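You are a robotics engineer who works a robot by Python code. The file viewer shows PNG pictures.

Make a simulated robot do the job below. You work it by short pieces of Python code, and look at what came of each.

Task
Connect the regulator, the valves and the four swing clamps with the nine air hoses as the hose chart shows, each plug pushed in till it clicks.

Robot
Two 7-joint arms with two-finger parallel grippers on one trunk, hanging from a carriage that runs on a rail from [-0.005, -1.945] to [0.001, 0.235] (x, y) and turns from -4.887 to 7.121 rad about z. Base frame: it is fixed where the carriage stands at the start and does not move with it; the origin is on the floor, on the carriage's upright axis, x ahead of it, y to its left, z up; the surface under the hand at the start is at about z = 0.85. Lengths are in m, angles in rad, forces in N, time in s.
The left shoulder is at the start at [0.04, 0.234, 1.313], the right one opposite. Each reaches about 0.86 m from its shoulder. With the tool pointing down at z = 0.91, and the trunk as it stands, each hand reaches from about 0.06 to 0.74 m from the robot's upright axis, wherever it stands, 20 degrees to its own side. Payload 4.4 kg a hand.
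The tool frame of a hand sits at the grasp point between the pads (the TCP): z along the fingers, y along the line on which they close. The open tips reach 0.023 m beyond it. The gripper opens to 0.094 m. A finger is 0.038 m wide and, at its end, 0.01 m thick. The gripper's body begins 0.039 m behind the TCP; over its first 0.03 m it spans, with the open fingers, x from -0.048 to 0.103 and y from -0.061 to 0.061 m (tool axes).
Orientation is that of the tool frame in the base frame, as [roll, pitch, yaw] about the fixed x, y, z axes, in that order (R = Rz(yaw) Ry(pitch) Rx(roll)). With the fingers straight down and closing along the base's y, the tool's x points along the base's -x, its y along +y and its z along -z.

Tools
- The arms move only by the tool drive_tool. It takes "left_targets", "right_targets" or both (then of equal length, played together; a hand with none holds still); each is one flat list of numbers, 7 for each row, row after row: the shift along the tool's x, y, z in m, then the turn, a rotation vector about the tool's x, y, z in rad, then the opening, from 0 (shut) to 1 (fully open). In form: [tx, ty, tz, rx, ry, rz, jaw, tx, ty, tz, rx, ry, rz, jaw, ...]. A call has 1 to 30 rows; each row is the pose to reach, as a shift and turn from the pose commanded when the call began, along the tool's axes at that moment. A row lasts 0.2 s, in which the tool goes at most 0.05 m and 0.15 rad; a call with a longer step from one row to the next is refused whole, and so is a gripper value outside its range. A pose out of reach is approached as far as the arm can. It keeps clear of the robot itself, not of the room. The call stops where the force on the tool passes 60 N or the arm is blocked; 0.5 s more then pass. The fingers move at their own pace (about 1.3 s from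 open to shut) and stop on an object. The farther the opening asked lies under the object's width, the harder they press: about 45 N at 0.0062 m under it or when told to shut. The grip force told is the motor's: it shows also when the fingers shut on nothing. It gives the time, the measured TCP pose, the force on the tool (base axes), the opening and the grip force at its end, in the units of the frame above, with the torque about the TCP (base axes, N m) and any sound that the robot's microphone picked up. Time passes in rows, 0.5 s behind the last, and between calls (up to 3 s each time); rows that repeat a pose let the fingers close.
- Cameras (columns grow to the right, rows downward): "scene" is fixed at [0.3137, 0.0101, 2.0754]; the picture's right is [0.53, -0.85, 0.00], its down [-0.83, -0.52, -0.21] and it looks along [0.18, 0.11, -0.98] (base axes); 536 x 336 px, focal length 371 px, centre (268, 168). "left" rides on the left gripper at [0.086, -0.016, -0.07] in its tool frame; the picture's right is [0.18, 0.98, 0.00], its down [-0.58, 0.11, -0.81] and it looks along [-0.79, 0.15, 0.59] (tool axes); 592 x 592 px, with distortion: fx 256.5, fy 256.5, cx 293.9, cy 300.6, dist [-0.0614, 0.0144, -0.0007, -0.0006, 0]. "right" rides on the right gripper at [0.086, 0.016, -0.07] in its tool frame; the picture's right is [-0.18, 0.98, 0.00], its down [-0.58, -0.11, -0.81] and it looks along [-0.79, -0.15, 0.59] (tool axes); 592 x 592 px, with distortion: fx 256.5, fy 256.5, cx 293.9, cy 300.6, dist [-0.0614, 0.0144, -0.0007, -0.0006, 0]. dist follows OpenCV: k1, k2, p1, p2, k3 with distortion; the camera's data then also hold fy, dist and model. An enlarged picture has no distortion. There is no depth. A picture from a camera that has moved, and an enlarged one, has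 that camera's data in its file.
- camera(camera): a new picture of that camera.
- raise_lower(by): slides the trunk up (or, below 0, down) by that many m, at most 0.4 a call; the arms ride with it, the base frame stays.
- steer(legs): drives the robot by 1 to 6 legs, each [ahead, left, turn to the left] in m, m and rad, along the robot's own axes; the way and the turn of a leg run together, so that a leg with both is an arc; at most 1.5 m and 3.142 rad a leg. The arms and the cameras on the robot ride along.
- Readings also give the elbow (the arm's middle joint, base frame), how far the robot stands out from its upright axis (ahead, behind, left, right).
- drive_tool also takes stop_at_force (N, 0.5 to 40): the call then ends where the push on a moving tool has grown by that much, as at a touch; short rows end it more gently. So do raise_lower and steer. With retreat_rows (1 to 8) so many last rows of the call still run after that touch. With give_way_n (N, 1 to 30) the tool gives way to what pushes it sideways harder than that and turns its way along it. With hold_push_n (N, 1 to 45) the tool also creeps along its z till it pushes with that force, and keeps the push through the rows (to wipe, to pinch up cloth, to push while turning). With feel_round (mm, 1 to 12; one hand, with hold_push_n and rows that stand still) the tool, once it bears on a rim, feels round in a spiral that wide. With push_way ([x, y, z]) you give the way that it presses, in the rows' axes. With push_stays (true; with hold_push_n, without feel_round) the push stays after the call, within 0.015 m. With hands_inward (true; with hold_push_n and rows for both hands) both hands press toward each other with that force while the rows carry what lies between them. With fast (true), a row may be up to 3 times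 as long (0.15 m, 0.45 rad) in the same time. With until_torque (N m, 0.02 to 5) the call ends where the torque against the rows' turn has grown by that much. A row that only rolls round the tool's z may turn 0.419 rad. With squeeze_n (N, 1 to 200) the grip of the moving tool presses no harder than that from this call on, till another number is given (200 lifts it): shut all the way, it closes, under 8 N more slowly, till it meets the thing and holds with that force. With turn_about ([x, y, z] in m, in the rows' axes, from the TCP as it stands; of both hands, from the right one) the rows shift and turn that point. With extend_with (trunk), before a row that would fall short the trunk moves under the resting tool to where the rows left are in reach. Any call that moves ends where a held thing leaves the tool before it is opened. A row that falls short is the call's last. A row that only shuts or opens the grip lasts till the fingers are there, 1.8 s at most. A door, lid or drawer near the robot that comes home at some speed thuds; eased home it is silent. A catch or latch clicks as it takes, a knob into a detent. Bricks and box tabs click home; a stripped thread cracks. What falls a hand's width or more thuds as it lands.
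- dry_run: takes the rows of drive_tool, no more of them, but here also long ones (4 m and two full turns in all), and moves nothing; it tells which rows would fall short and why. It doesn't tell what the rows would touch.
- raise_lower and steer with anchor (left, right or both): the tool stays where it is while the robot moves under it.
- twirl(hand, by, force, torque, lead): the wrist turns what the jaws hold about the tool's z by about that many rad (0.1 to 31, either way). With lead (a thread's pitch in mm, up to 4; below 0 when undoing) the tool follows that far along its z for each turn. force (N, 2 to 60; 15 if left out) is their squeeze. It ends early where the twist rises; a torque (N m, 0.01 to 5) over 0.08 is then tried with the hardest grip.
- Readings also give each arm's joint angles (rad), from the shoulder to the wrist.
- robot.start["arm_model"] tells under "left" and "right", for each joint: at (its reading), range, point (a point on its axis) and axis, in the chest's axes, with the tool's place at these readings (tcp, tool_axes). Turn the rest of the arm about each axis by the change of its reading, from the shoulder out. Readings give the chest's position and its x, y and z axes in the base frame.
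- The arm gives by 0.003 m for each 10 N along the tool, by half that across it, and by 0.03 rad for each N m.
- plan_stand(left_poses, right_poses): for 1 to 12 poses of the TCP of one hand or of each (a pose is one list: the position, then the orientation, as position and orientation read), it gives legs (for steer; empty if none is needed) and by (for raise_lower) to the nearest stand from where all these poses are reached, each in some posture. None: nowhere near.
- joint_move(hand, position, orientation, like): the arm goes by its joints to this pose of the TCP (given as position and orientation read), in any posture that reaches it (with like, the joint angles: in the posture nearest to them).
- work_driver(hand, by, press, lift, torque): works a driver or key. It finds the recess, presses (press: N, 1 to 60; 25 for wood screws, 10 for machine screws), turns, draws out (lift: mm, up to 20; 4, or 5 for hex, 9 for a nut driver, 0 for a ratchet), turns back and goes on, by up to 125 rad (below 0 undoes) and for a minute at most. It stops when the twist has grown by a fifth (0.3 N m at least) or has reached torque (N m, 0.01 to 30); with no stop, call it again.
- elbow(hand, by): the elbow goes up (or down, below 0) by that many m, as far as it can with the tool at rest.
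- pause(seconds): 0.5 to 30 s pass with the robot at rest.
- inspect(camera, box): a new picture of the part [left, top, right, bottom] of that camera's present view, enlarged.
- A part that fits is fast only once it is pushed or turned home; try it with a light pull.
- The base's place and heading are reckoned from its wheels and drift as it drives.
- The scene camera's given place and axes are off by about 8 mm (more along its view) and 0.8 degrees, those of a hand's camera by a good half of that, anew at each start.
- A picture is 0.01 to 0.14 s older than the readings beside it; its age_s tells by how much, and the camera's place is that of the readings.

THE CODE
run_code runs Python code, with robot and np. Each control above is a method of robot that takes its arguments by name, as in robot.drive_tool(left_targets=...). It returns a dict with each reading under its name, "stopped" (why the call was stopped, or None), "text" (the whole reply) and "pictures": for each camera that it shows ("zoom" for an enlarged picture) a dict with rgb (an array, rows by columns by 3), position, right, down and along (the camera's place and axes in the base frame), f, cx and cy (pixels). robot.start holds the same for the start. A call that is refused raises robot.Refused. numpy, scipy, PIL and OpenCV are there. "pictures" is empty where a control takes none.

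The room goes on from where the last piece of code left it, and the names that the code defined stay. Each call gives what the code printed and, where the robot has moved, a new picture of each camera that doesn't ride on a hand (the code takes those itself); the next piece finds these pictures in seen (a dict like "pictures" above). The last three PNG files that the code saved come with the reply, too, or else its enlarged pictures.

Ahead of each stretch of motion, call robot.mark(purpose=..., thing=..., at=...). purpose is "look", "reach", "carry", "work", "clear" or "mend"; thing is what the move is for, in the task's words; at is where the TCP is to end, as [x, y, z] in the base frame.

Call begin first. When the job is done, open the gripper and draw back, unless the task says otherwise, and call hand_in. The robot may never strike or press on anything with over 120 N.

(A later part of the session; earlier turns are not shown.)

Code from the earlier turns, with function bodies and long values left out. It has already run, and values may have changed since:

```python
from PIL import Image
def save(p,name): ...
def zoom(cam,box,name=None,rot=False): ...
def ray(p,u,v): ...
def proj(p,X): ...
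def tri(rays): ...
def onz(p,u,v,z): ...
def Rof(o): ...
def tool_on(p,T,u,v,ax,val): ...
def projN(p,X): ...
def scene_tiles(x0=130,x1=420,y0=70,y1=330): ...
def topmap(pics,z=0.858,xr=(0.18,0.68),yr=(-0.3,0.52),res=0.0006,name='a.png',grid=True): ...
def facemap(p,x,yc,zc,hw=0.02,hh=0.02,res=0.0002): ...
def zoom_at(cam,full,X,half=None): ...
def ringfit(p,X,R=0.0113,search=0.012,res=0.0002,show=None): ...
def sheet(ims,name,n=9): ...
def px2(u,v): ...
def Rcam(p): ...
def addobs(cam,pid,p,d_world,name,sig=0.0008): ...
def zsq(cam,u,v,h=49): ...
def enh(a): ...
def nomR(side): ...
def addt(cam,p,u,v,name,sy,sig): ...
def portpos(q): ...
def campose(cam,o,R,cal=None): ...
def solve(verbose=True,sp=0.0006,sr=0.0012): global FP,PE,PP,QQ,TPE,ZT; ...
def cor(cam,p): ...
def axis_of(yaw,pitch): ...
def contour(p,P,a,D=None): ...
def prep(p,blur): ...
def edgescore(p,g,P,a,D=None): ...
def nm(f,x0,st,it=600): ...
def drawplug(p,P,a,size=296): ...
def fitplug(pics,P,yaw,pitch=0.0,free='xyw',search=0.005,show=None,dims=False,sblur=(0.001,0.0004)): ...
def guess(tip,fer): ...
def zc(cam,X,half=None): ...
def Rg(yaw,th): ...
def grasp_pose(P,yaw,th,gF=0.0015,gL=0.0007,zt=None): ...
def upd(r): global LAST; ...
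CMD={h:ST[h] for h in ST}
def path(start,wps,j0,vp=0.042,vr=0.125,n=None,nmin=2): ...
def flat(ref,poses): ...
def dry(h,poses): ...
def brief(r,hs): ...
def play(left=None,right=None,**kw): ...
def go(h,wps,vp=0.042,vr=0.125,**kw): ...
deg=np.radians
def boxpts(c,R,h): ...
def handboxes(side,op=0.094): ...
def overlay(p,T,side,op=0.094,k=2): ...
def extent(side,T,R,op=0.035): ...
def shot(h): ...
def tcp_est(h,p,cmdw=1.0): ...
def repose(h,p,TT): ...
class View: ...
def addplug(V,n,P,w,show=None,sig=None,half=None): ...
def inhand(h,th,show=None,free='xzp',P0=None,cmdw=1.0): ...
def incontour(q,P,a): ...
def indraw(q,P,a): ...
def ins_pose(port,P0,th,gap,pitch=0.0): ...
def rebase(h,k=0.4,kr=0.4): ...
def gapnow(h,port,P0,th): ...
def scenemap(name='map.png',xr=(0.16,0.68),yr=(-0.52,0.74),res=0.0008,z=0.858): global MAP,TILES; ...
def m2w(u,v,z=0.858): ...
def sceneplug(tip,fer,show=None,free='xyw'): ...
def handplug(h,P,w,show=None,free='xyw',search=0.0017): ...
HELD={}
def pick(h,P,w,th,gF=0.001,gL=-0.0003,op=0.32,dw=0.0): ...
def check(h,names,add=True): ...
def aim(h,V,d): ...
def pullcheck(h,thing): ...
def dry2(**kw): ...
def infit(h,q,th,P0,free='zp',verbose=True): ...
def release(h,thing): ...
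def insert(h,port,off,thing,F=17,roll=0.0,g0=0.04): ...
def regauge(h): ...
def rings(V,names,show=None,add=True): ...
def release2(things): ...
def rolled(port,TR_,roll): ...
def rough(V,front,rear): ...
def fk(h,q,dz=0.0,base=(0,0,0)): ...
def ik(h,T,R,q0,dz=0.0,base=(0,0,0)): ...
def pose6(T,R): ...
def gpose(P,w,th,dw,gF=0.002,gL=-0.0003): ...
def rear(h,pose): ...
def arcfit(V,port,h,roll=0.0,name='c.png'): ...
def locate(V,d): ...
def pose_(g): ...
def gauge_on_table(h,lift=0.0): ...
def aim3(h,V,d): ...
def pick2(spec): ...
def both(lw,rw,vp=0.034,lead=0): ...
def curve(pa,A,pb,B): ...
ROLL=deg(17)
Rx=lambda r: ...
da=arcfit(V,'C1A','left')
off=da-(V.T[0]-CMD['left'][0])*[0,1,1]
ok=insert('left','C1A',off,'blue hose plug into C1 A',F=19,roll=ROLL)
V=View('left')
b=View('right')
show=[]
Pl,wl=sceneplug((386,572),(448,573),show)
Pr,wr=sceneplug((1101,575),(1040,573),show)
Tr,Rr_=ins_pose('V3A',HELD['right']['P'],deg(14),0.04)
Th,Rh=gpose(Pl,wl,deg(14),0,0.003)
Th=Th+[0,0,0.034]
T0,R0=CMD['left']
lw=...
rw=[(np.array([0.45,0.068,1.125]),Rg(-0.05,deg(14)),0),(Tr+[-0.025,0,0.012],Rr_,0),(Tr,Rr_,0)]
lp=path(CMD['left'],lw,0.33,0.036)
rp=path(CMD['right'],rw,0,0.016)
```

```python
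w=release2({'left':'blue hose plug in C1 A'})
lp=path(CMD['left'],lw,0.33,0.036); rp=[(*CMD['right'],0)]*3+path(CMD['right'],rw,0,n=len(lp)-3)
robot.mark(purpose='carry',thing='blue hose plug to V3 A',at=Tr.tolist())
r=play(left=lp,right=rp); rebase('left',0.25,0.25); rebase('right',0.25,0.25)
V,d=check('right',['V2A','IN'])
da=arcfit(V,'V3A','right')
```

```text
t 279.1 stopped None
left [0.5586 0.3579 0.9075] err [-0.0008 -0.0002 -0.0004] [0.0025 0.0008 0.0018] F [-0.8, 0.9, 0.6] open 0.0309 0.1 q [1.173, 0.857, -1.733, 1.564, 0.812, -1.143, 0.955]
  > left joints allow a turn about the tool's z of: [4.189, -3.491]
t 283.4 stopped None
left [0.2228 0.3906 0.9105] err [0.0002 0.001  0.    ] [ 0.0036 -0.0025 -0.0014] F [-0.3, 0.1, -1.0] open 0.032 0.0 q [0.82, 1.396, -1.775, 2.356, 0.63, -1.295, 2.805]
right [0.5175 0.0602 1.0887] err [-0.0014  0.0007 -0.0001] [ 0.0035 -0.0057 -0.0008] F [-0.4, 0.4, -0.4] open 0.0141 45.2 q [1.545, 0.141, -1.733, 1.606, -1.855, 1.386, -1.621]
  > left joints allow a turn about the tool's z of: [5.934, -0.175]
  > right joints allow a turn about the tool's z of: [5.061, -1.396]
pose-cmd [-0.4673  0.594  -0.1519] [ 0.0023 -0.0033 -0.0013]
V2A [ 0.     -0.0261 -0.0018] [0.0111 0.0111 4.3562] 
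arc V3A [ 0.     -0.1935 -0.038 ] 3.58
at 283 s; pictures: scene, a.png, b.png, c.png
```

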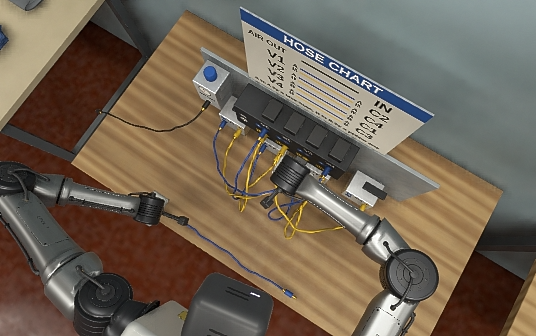

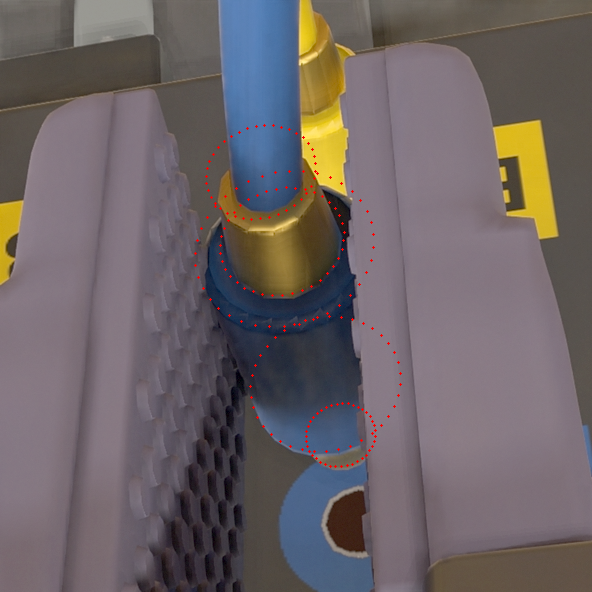

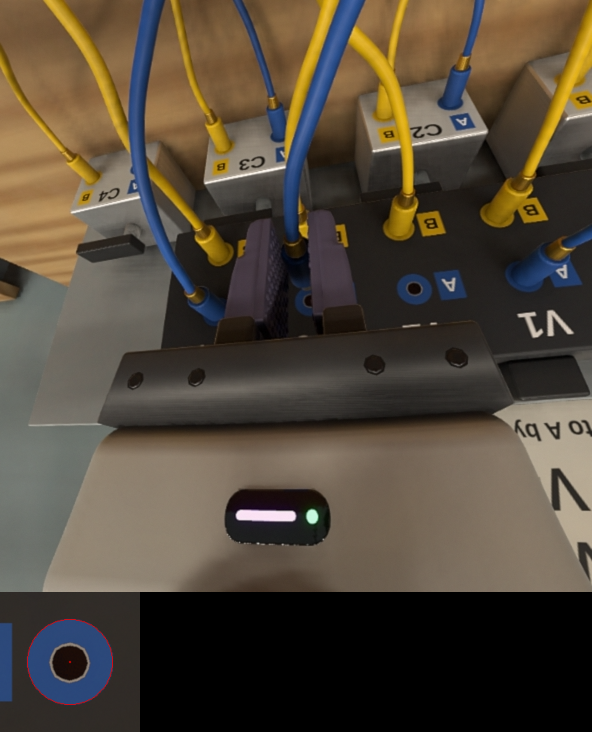

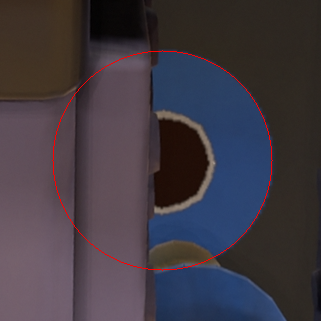

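```python
off=(da+d['V2A'])/2-(V.T[0]-CMD['right'][0])*[0,1,1]; print(off)
ok=insert('right','V3A',off,'blue hose plug into V3 A',F=19); print(ok)
V=View('right'); Image.fromarray(V.full['rgb']).save('b.png'); scenemap()
```

```text
[ 0.     -0.0007  0.0001]
t 286.6 stopped stopped in row 12 (right hand): the force on the tool changed by as much as was asked; the commanded pose now lies on the row's line, as far along as the tool got
right [0.5569 0.0585 1.0894] err [-0.0082 -0.0002  0.0004] [-0.0025  0.0064 -0.0023] F [-5.2, -0.4, -1.1] open 0.0141 45.0 q [1.539, 0.112, -1.723, 1.449, -1.819, 1.368, -1.754]
  > right joints allow a turn about the tool's z of: [5.236, -1.222]
  > heard: snap
  > stopped in row 12 (right hand): the force on the tool changed by as much as was asked; the commanded pose now lies on the row's line, as far along as the tool got
gap mm 2.0 torque [-0.02, 0.11, -0.05]
t 287.3 stopped None
right [0.5567 0.0584 1.0891] err [ 0.0021 -0.0003  0.0005] [-0.0025  0.0004 -0.0033] F [3.8, 0.4, -1.2] open 0.0141 45.0 q [1.539, 0.117, -1.724, 1.461, -1.829, 1.365, -1.744]
  > right joints allow a turn about the tool's z of: [5.236, -1.222]
pull [3.8, 0.4, -1.2] moved mm -0.2
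True
at 287 s; pictures: scene, b.png, map.png
```

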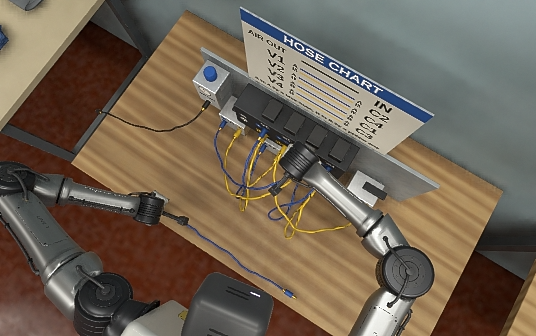

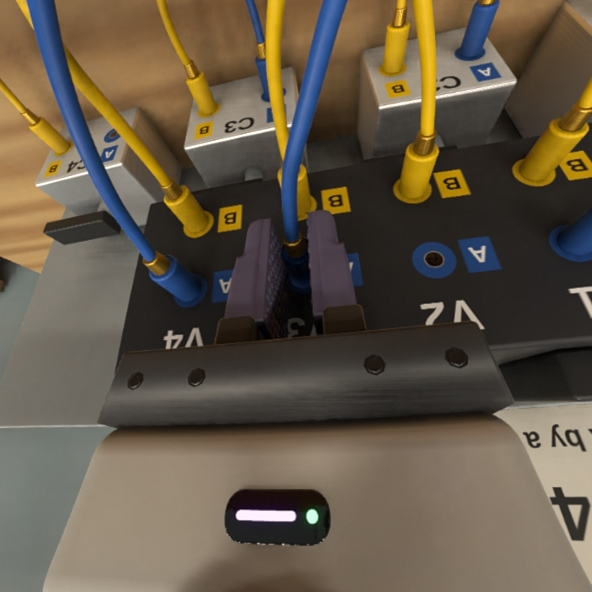

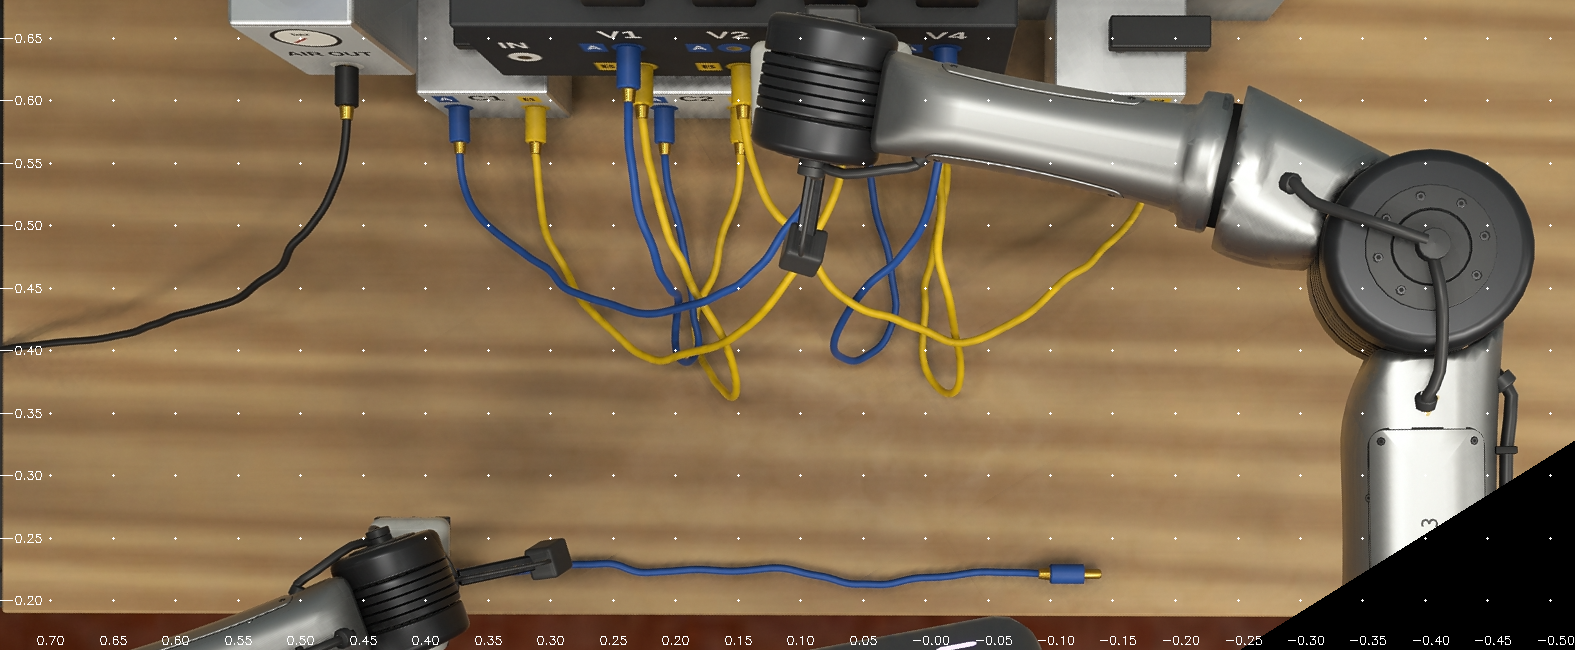

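```python
Th,Rh=gpose(Pr,wr,deg(18),0,0.003); Th=Th+[0,0,0.034]
T0,R0=CMD['right']
rw=[(T0+[-0.018,0,0.035],R0,0.36),(np.array([0.45,0.0,1.125]),Rg(-0.3,deg(15)),0.36),(np.array([0.335,-0.07,1.05]),Rg(-0.9,deg(17)),0.35),(np.array([0.245,-0.095,0.955]),Rg(-1.45,deg(18)),0.34),(Th,Rh,0.34)]
rp=path(CMD['right'],rw,0.33,0.04); print(len(rp))
if dry2(right=rp):
    w=release2({'right':'blue hose plug in V3 A'})
    robot.mark(purpose='reach',thing='both plugs of the blue hose for C4 A and V2 A',at=Th.tolist())
    r=play(right=path(CMD['right'],rw,0.33,0.04)); rebase('right',0.25,0.25)
    show=[]; VL=View('left'); Pl2,wl2=handplug('left',Pl,wl,show); VR=View('right'); Pr2,wr2=handplug('right',Pr,wr,show); sheet(show,'a.png',2)
    Image.fromarray(np.hstack([VL.full['rgb'],VR.full['rgb']])).save('b.png'); scenemap()
```

```text
17
every row is in reach
t 287.9 stopped None
right [0.5562 0.0592 1.0899] err [0.0001 0.0005 0.0013] [-0.0025  0.0004 -0.0033] F [-0.7, 0.4, -0.2] open 0.0309 0.0 q [1.539, 0.117, -1.724, 1.461, -1.829, 1.365, -1.744]
  > right joints allow a turn about the tool's z of: [5.236, -1.222]
t 291.8 stopped None
right [ 0.2199 -0.0979  0.9128] err [-0.0014  0.0003  0.0015] [-0.0058 -0.0004 -0.0011] F [0.0, 0.4, 0.2] open 0.0322 0.1 q [1.101, 0.349, -2.053, 2.251, -2.171, 1.689, 0.51]
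  > right joints allow a turn about the tool's z of: [2.793, -3.84]
hand fit [0.2225 0.4155 0.8579 1.5643 0.    ] [-0.4054 -1.1169  0.    ] 0.002 2.19 pose-cmd [-0.0297 -0.0782 -0.1009]
hand fit [ 0.2205 -0.1253  0.8579 -1.5745  0.    ] [-0.7068  1.1283  0.    ] 0.001 2.44 pose-cmd [-0.4613  0.3718  0.5232]
at 292 s; pictures: scene, a.png, b.png, map.png
```

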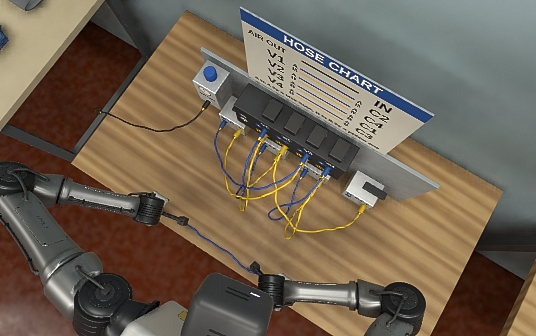

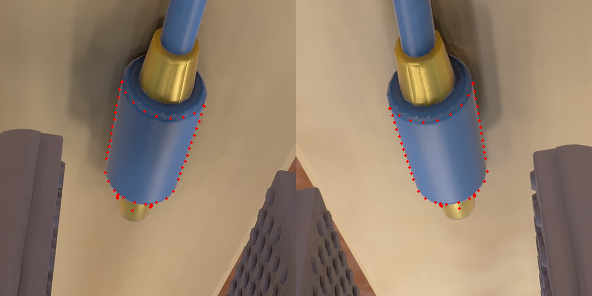

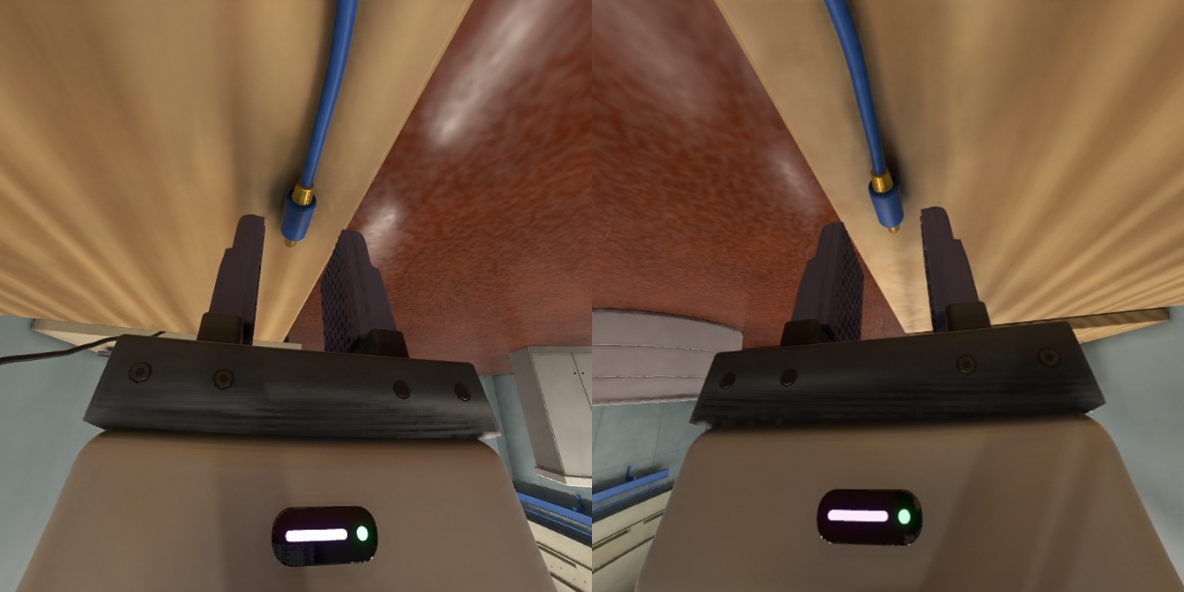

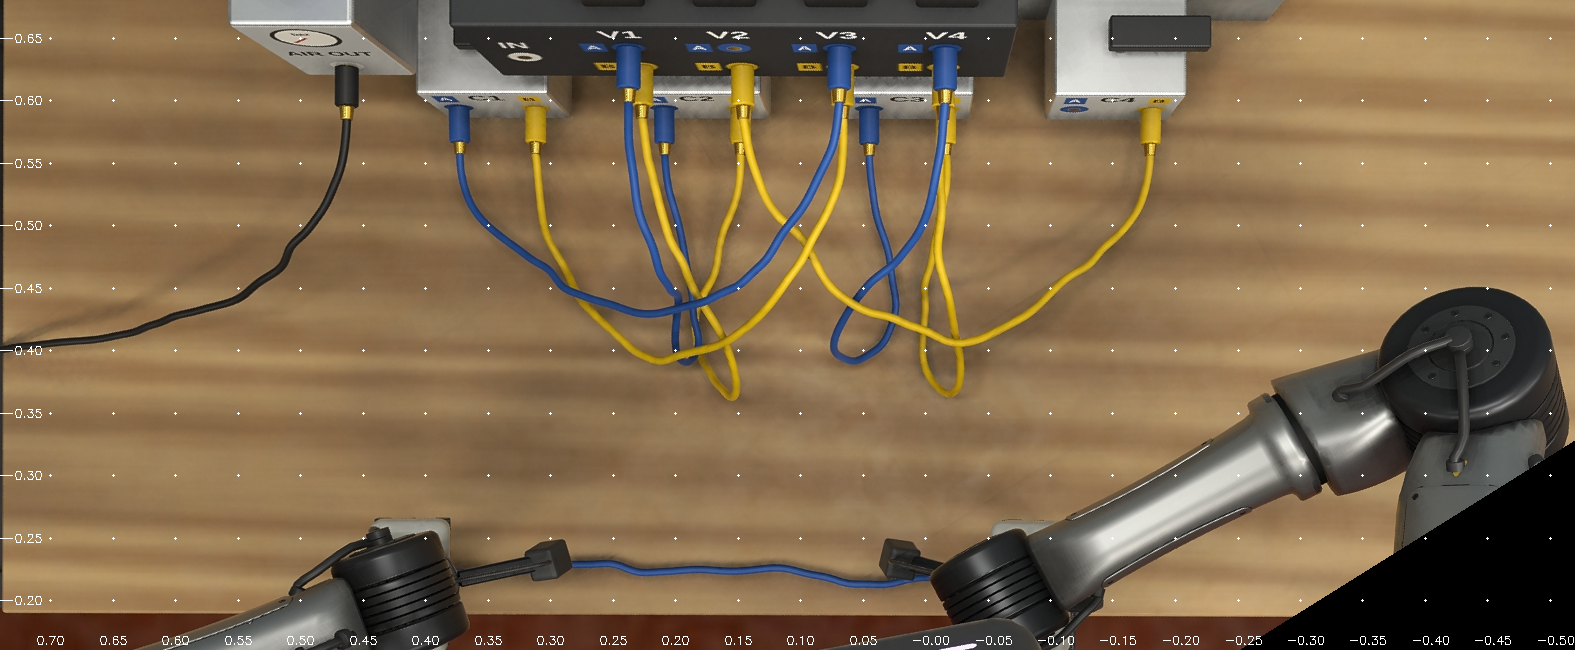

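```python
robot.mark(purpose='reach',thing='both plugs of the blue hose for C4 A and V2 A',at=gpose(Pr2,wr2,deg(18),0,0.003)[0].tolist())
X=pick2({'left':(Pl2-(VL.T[0]-CMD['left'][0])*[1,1,0],wl2,deg(14),0.003,0.3,0.0),'right':(Pr2-(VR.T[0]-CMD['right'][0])*[1,1,0],wr2,deg(18),0.0025,0.3,0.0)})
print(X,HELD)
```

```text
t 294.4 stopped None
left [0.2219 0.3885 0.8776] err [-0.0004 -0.0001  0.0011] [ 0.0036 -0.0006 -0.0029] F [-0.4, 0.1, -0.5] open 0.0142 45.5 q [0.766, 1.333, -1.787, 2.271, 0.579, -1.248, 2.834]
right [ 0.2214 -0.0987  0.878 ] err [ 0.0004 -0.0007  0.0007] [ 0.0022  0.0063 -0.0011] F [0.7, 0.1, 0.1] open 0.0139 45.1 q [1.054, 0.347, -2.089, 2.166, -2.234, 1.628, 0.469]
  > left joints allow a turn about the tool's z of: [5.934, -0.175]
  > right joints allow a turn about the tool's z of: [2.967, -3.84]
left
0.002 low end off table mm -0.92 pitch -0.013
0 low end off table mm -0.43 pitch 0.014
-0.002 low end off table mm 0.76 pitch -0.004
-0.004 low end off table mm 1.6 pitch -0.021
in hand [ 0.      0.     -0.0906] yaw,pitch [0.     0.0106] 1.75
dx -0.00043632714276891846 ahead of F mm 2.5636728572310825
right
0.002 low end off table mm -0.22 pitch -0.001
0 low end off table mm 0.44 pitch -0.012
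-0.002 low end off table mm 1.18 pitch -0.014
-0.004 low end off table mm 1.86 pitch -0.027
in hand [0.     0.     0.6224] yaw,pitch [ 0.     -0.0035] 2.47
dx 0.0013282738304979053 ahead of F mm 3.828273830497903
{'left': array([ 0.0266,  0.    , -0.0191,  0.    ,  0.0106]), 'right': array([ 0.029 ,  0.    , -0.02  ,  0.    , -0.0035])} {'left': {'th': np.float64(0.24434609527920614), 'pitch': 0.0, 'P': array([ 0.027 ,  0.    , -0.0192])}, 'right': {'th': np.float64(0.3141592653589793), 'pitch': 0.0, 'P': array([ 0.0277,  0.    , -0.02  ])}}
at 294 s; pictures: scene, a.png
```

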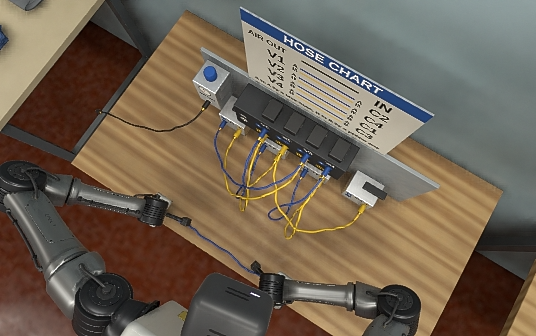

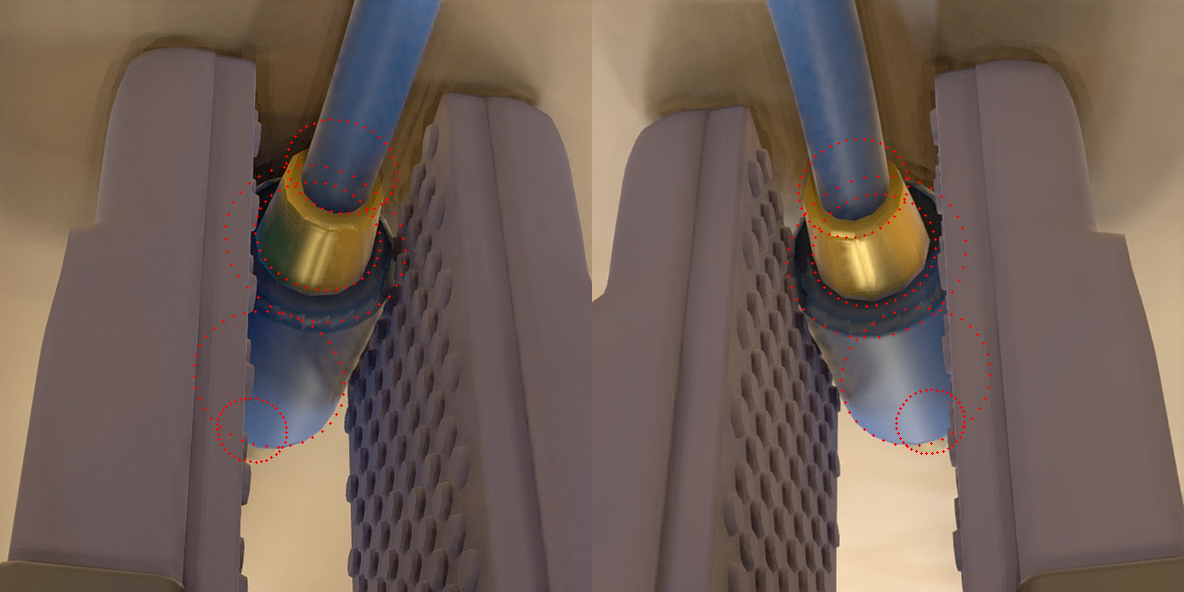

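```python
HELD['left']['P']=X['left'][:3].copy(); HELD['right']['P']=np.array([0.0284,0,-0.0199])
Tr,Rr_=ins_pose('C4A',HELD['right']['P'],deg(18),0.04); print(Tr)
L0,R0=CMD['left'],CMD['right']
lw=[(L0[0]+[0.006,-0.014,0.035],Rg(1.48,deg(14)),0),(np.array([0.275,0.30,0.99]),Rg(1.0,deg(14)),0),(np.array([0.335,0.215,1.085]),Rg(0.55,deg(14)),0),(np.array([0.375,0.165,1.12]),Rg(0.28,deg(14)),0),(np.array([0.40,0.14,1.125]),Rg(0.15,deg(14)),0)]
rw=[(R0[0]+[0.006,0.006,0.035],Rg(-1.48,deg(18)),0),(np.array([0.30,-0.11,0.965]),Rg(-0.85,deg(18)),0),(np.array([0.41,-0.125,0.98]),Rg(-0.25,deg(18)),0),(Tr+[-0.017,-0.002,0.032],Rr_,0),(Tr,Rr_,0)]
lp,rp=both(lw,rw); good=dry2(left=lp,right=rp)
```

```text
[ 0.5174 -0.1154  0.9097]
18 span 0.468 [0.461, 0.449, 0.438, 0.428, 0.419, 0.41, 0.4, 0.39, 0.381, 0.372, 0.364, 0.356, 0.349, 0.346, 0.346, 0.348, 0.352, 0.354]
left hand would fall short: row 7, 8, 9, 10, 11, 12, 13, 14, 15 (row 7: joint 4 at its end (1 is at the shoulder); short by 0.012 m and 0.052 rad; another posture of the arm reaches the last pose; with extend_with the robot looks for a place from which the rows are in reach)
at 294 s; pictures: scene
```

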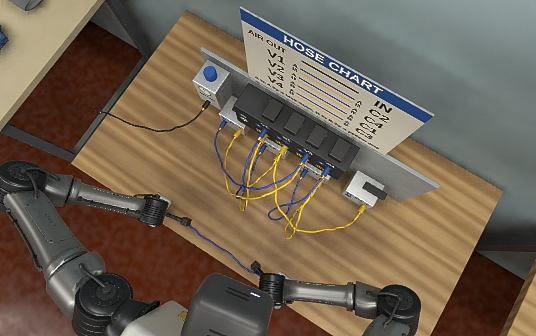

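```python
lw=[(L0[0]+[0.02,-0.014,0.03],Rg(1.48,deg(14)),0),(np.array([0.315,0.315,0.985]),Rg(1.05,deg(11)),0),(np.array([0.372,0.25,1.075]),Rg(0.6,deg(9)),0),(np.array([0.405,0.185,1.12]),Rg(0.3,deg(11)),0),(np.array([0.42,0.145,1.13]),Rg(0.15,deg(13)),0)]
rw=[(R0[0]+[0.012,0.010,0.035],Rg(-1.48,deg(18)),0),(np.array([0.30,-0.09,0.975]),Rg(-0.9,deg(18)),0),(np.array([0.40,-0.115,0.99]),Rg(-0.3,deg(18)),0),(Tr+[-0.017,-0.002,0.035],Rr_,0),(Tr,Rr_,0)]
lp,rp=both(lw,rw); good=dry2(left=lp,right=rp)
for a,b in zip(lp,rp): print(a[0],b[0])
```

```text
18 span 0.468 [0.459, 0.445, 0.434, 0.422, 0.41, 0.399, 0.388, 0.379, 0.374, 0.371, 0.368, 0.363, 0.355, 0.35, 0.349, 0.351, 0.353, 0.355]
every row is in reach
[0.2284 0.3845 0.8861] [ 0.225  -0.0936  0.8907]
[0.2402 0.3761 0.9037] [ 0.234  -0.088   0.9138]
[0.2561 0.3643 0.9229] [ 0.2457 -0.0881  0.9316]
[0.272  0.352  0.9394] [ 0.2575 -0.0883  0.9464]
[0.2876 0.3394 0.9548] [ 0.2697 -0.0887  0.9583]
[0.3025 0.3267 0.9701] [ 0.2825 -0.0892  0.9674]
[0.3161 0.3139 0.9865] [ 0.2964 -0.0898  0.9738]
[0.3286 0.3016 1.0045] [ 0.3113 -0.0916  0.9783]
[0.3404 0.2895 1.0234] [ 0.3269 -0.0961  0.9822]
[0.3516 0.277  1.0423] [ 0.3436 -0.1021  0.9856]
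[0.3624 0.2635 1.0602] [ 0.362  -0.1082  0.9881]
[0.373  0.2485 1.0764] [ 0.3826 -0.1131  0.9896]
[0.3833 0.231  1.092 ] [ 0.4073 -0.1153  0.9894]
[0.3932 0.2113 1.1065] [ 0.4421 -0.1164  0.9796]
[0.4027 0.1903 1.1179] [ 0.4751 -0.1171  0.9638]
[0.4118 0.168  1.1254] [ 0.5033 -0.1173  0.9413]
[0.4175 0.1524 1.1288] [ 0.5139 -0.1161  0.9201]
[0.42  0.145 1.13 ] [ 0.5174 -0.1154  0.9097]
at 294 s; pictures: scene
```

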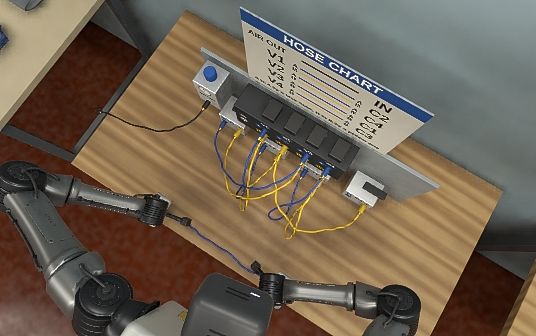

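```python
robot.mark(purpose='carry',thing='blue hose plug to C4 A',at=Tr.tolist())
r=play(left=lp,right=rp); rebase('left',0.25,0.25); rebase('right',0.25,0.25)
V,d=check('right',[])
da=arcfit(V,'C4A','right')
```

```text
t 298.7 stopped None
left [0.4193 0.1445 1.1295] err [-0.0007 -0.0005 -0.0005] [-0.0028 -0.0046 -0.0022] F [0.1, -0.3, -0.2] open 0.0142 44.8 q [1.443, 0.738, -1.515, 2.265, 1.25, -1.627, 1.663]
right [ 0.518  -0.1151  0.9102] err [0.0006 0.0003 0.0005] [-0.0044  0.0042  0.0031] F [0.0, -0.3, -0.5] open 0.0139 45.2 q [1.468, 0.421, -2.18, 1.7, -2.171, 0.923, -1.531]
  > left joints allow a turn about the tool's z of: [4.712, -1.396]
  > right joints allow a turn about the tool's z of: [5.411, -1.745]
pose-cmd [0.2158 0.3185 0.0035] [-0.0016  0.0022  0.0024]
arc C4A [ 0.     -0.6596 -0.629 ] 5.13
at 299 s; pictures: scene, a.png, b.png, c.png
```

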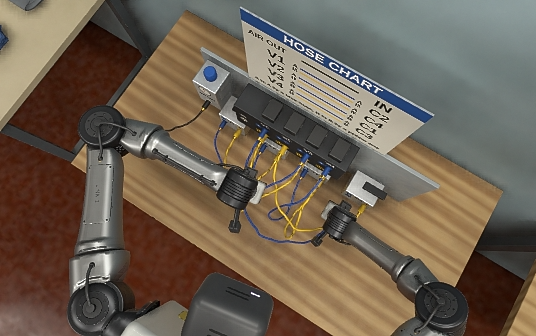

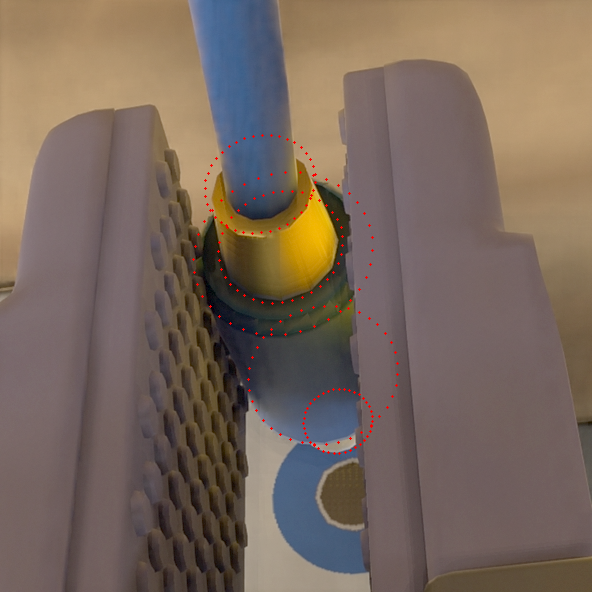

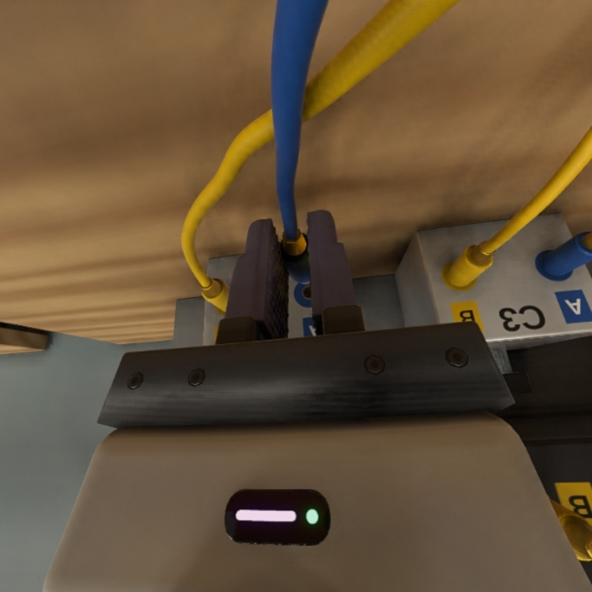

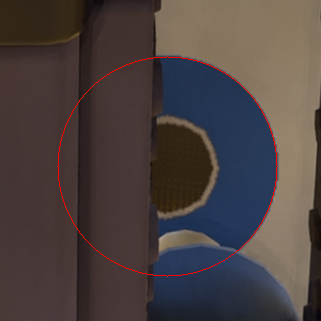

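```python
off=da-(V.T[0]-CMD['right'][0])*[0,1,1]; print(off)
ok=insert('right','C4A',off,'blue hose plug into C4 A',F=19); print(ok)
V=View('right'); b=View('left'); Image.fromarray(np.hstack([b.full['rgb'],V.full['rgb']])).save('b.png'); scenemap()
```

```text
[ 0.     -0.001  -0.0006]
t 301.6 stopped None
right [ 0.557  -0.1157  0.9088] err [-0.0066  0.0008 -0.0003] [0.0006 0.0072 0.0025] F [-11.6, -0.6, 3.8] open 0.0139 44.9 q [1.463, 0.386, -2.162, 1.546, -2.058, 0.867, -1.677]
  > right joints allow a turn about the tool's z of: [5.411, -1.396]
  > heard: snap
gap mm 0.4 torque [-0.01, 0.13, -0.02]
t 302.2 stopped None
right [ 0.5568 -0.1157  0.9086] err [ 0.0011  0.0008 -0.0001] [ 0.0025 -0.0038  0.0031] F [3.0, -0.1, -2.3] open 0.0139 45.3 q [1.461, 0.391, -2.164, 1.559, -2.08, 0.869, -1.658]
  > right joints allow a turn about the tool's z of: [5.411, -1.571]
pull [3.0, -0.1, -2.3] moved mm -0.2
True
at 302 s; pictures: scene, b.png, map.png
```

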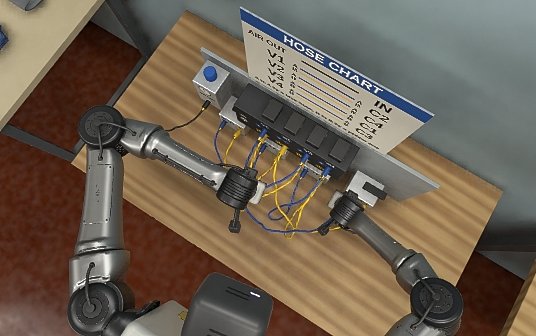

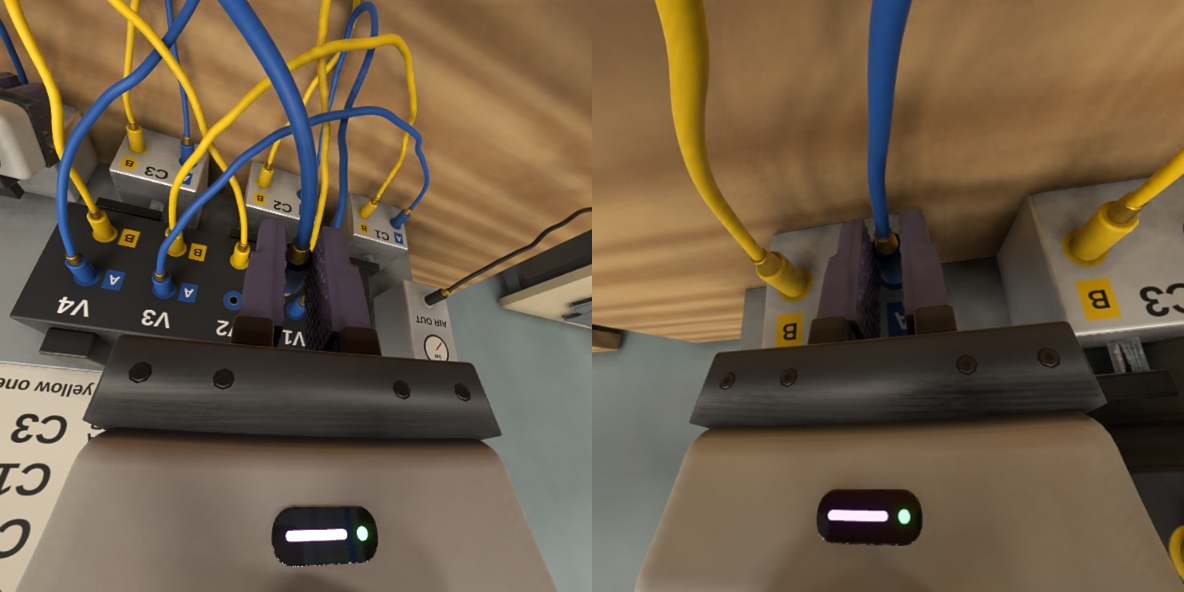

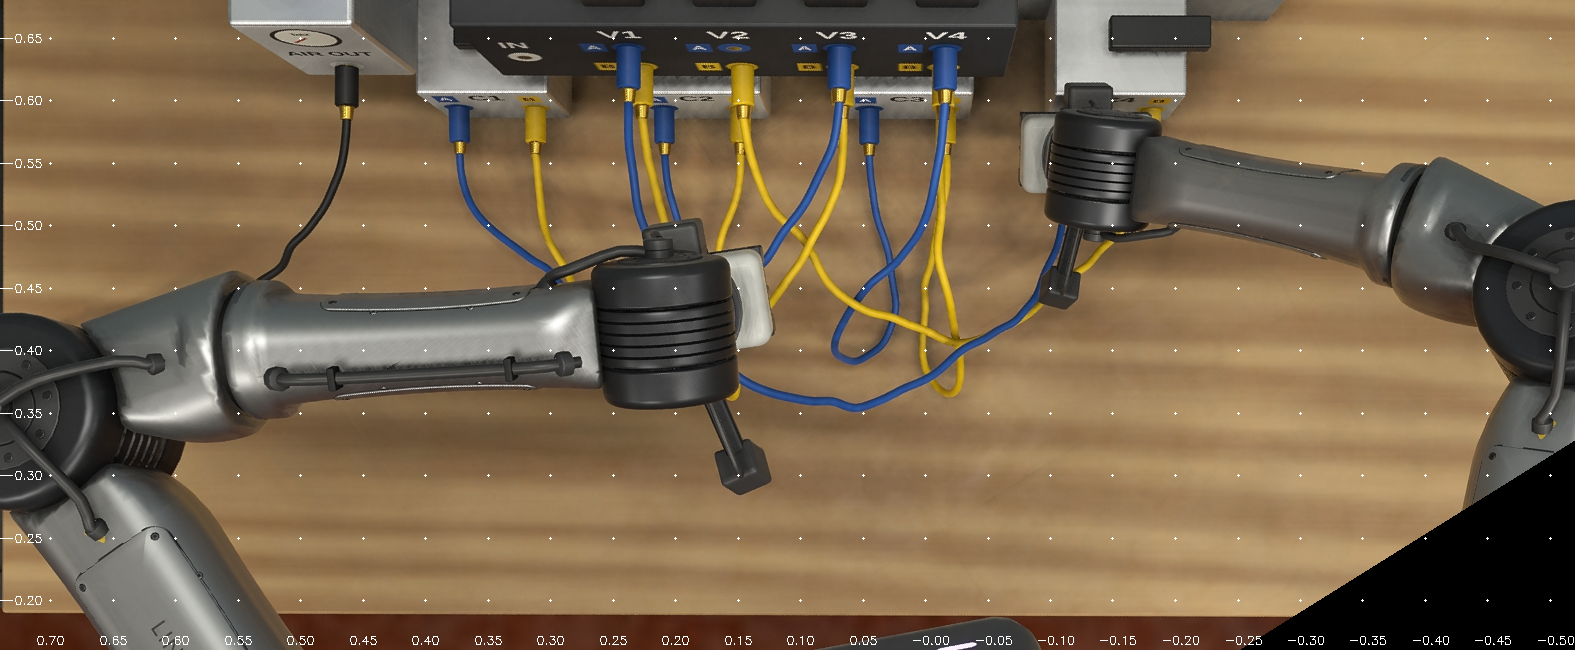

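```python
Tl,Rl=ins_pose('V2A',HELD['left']['P'],deg(14),0.04)
T0,R0=CMD['right']
rw=[(T0+[-0.016,0,0.04],R0,0.36),(np.array([0.495,-0.165,1.0]),Rg(-0.1,deg(14)),0.4),(np.array([0.40,-0.29,1.03]),Rg(-0.35,deg(5)),0.5)]
lw=[(np.array([0.46,0.134,1.124]),Rg(0.05,deg(14)),0),(Tl+[-0.024,0,0.013],Rl,0),(Tl,Rl,0)]
rp=path(CMD['right'],rw,0.33,0.028); lp=[(*CMD['left'],0)]*2+path(CMD['left'],lw,0,n=len(rp)-2); print(len(rp))
if dry2(left=lp,right=rp):
    w=release2({'right':'blue hose plug in C4 A'})
    robot.mark(purpose='carry',thing='blue hose plug to V2 A',at=Tl.tolist())
    r=play(left=lp,right=path(CMD['right'],rw,0.33,n=len(lp))); rebase('left',0.25,0.25); rebase('right',0.25,0.25)
    V,d=check('left',['IN'])
    da=arcfit(V,'V2A','left')
```

```text
13
every row is in reach
t 302.8 stopped None
right [ 0.5552 -0.1167  0.908 ] err [-0.0017 -0.0002 -0.0007] [0.0034 0.0002 0.0024] F [0.0, -0.4, -0.1] open 0.0311 0.0 q [1.461, 0.393, -2.164, 1.562, -2.084, 0.869, -1.656]
  > right joints allow a turn about the tool's z of: [5.411, -1.571]
t 305.9 stopped None
left [0.5204 0.1293 1.088 ] err [ 0.0004 -0.0001 -0.0008] [-0.0006  0.0003  0.0002] F [0.4, -0.2, 1.4] open 0.0142 44.7 q [1.389, 0.634, -1.541, 1.904, 1.173, -1.475, 1.283]
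right [ 0.4007 -0.2915  1.029 ] err [ 0.0007 -0.0015 -0.001 ] [0.0039 0.0031 0.0036] F [0.1, -0.4, -0.3] open 0.0458 0.0 q [1.721, 1.056, -2.171, 2.21, -1.892, 1.148, -1.578]
  > left joints allow a turn about the tool's z of: [4.363, -2.094]
  > right joints allow a turn about the tool's z of: [4.538, -1.396]
pose-cmd [-0.009  -0.1844 -0.469 ] [-0.0008  0.0002  0.001 ]
IN [ 0.     -0.9999 -0.647 ] [0.011  0.011  7.0654] 
arc V2A [ 0.     -0.6576 -0.5139] 3.79
at 306 s; pictures: scene, a.png, b.png, c.png
```

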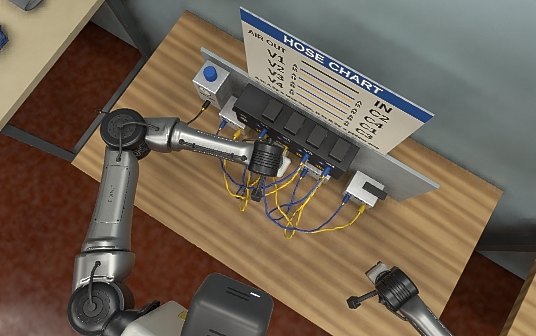

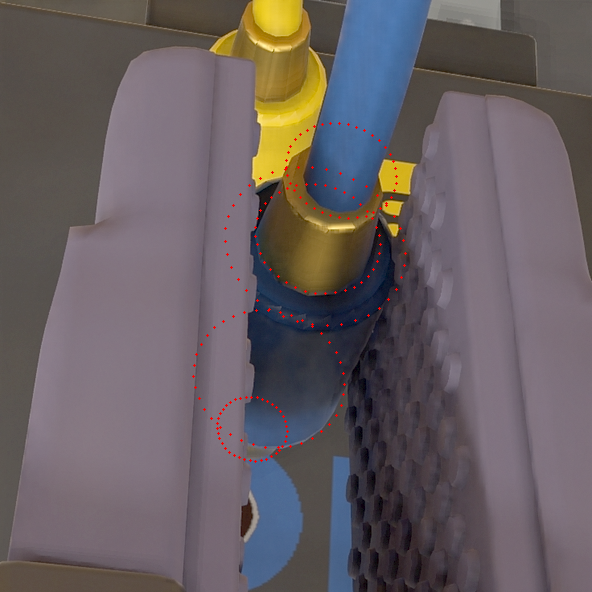

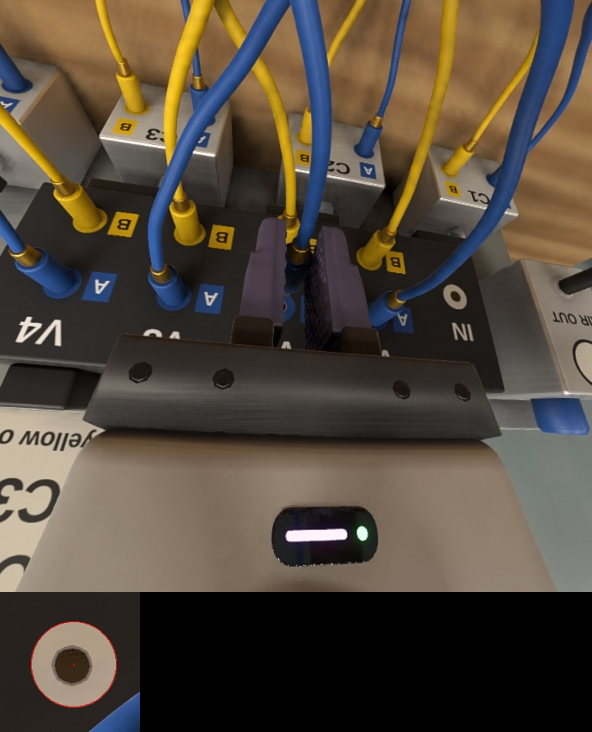

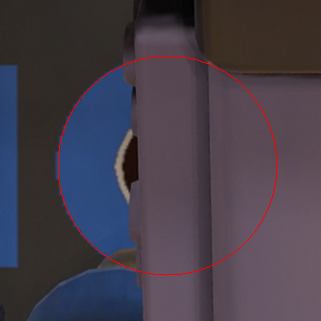

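```python
off=da-(V.T[0]-CMD['left'][0])*[0,1,1]; print(off)
ok=insert('left','V2A',off,'blue hose plug into V2 A',F=19); print(ok)
V=View('left'); Image.fromarray(V.full['rgb']).save('b.png'); scenemap(xr=(0.16,0.68),yr=(0.1,0.95),res=0.0006)
```

```text
[ 0.     -0.0005 -0.    ]
t 308.6 stopped None
left [0.5604 0.1289 1.0896] err [-0.0058  0.0001  0.0009] [0.0025 0.0163 0.0051] F [-14.2, 4.3, 1.4] open 0.0142 45.5 q [1.417, 0.579, -1.55, 1.738, 1.22, -1.442, 1.178]
  > left joints allow a turn about the tool's z of: [4.189, -1.92]
  > heard: snap
gap mm -0.4 torque [0.09, 0.22, 0.21]
t 309.2 stopped None
left [0.5602 0.1289 1.0892] err [0.0032 0.     0.0009] [0.0015 0.0013 0.0017] F [5.0, 0.6, -2.4] open 0.0142 45.3 q [1.412, 0.588, -1.552, 1.759, 1.201, -1.436, 1.194]
  > left joints allow a turn about the tool's z of: [4.189, -1.92]
pull [5.0, 0.6, -2.4] moved mm -0.2
True
at 309 s; pictures: scene, b.png, map.png
```

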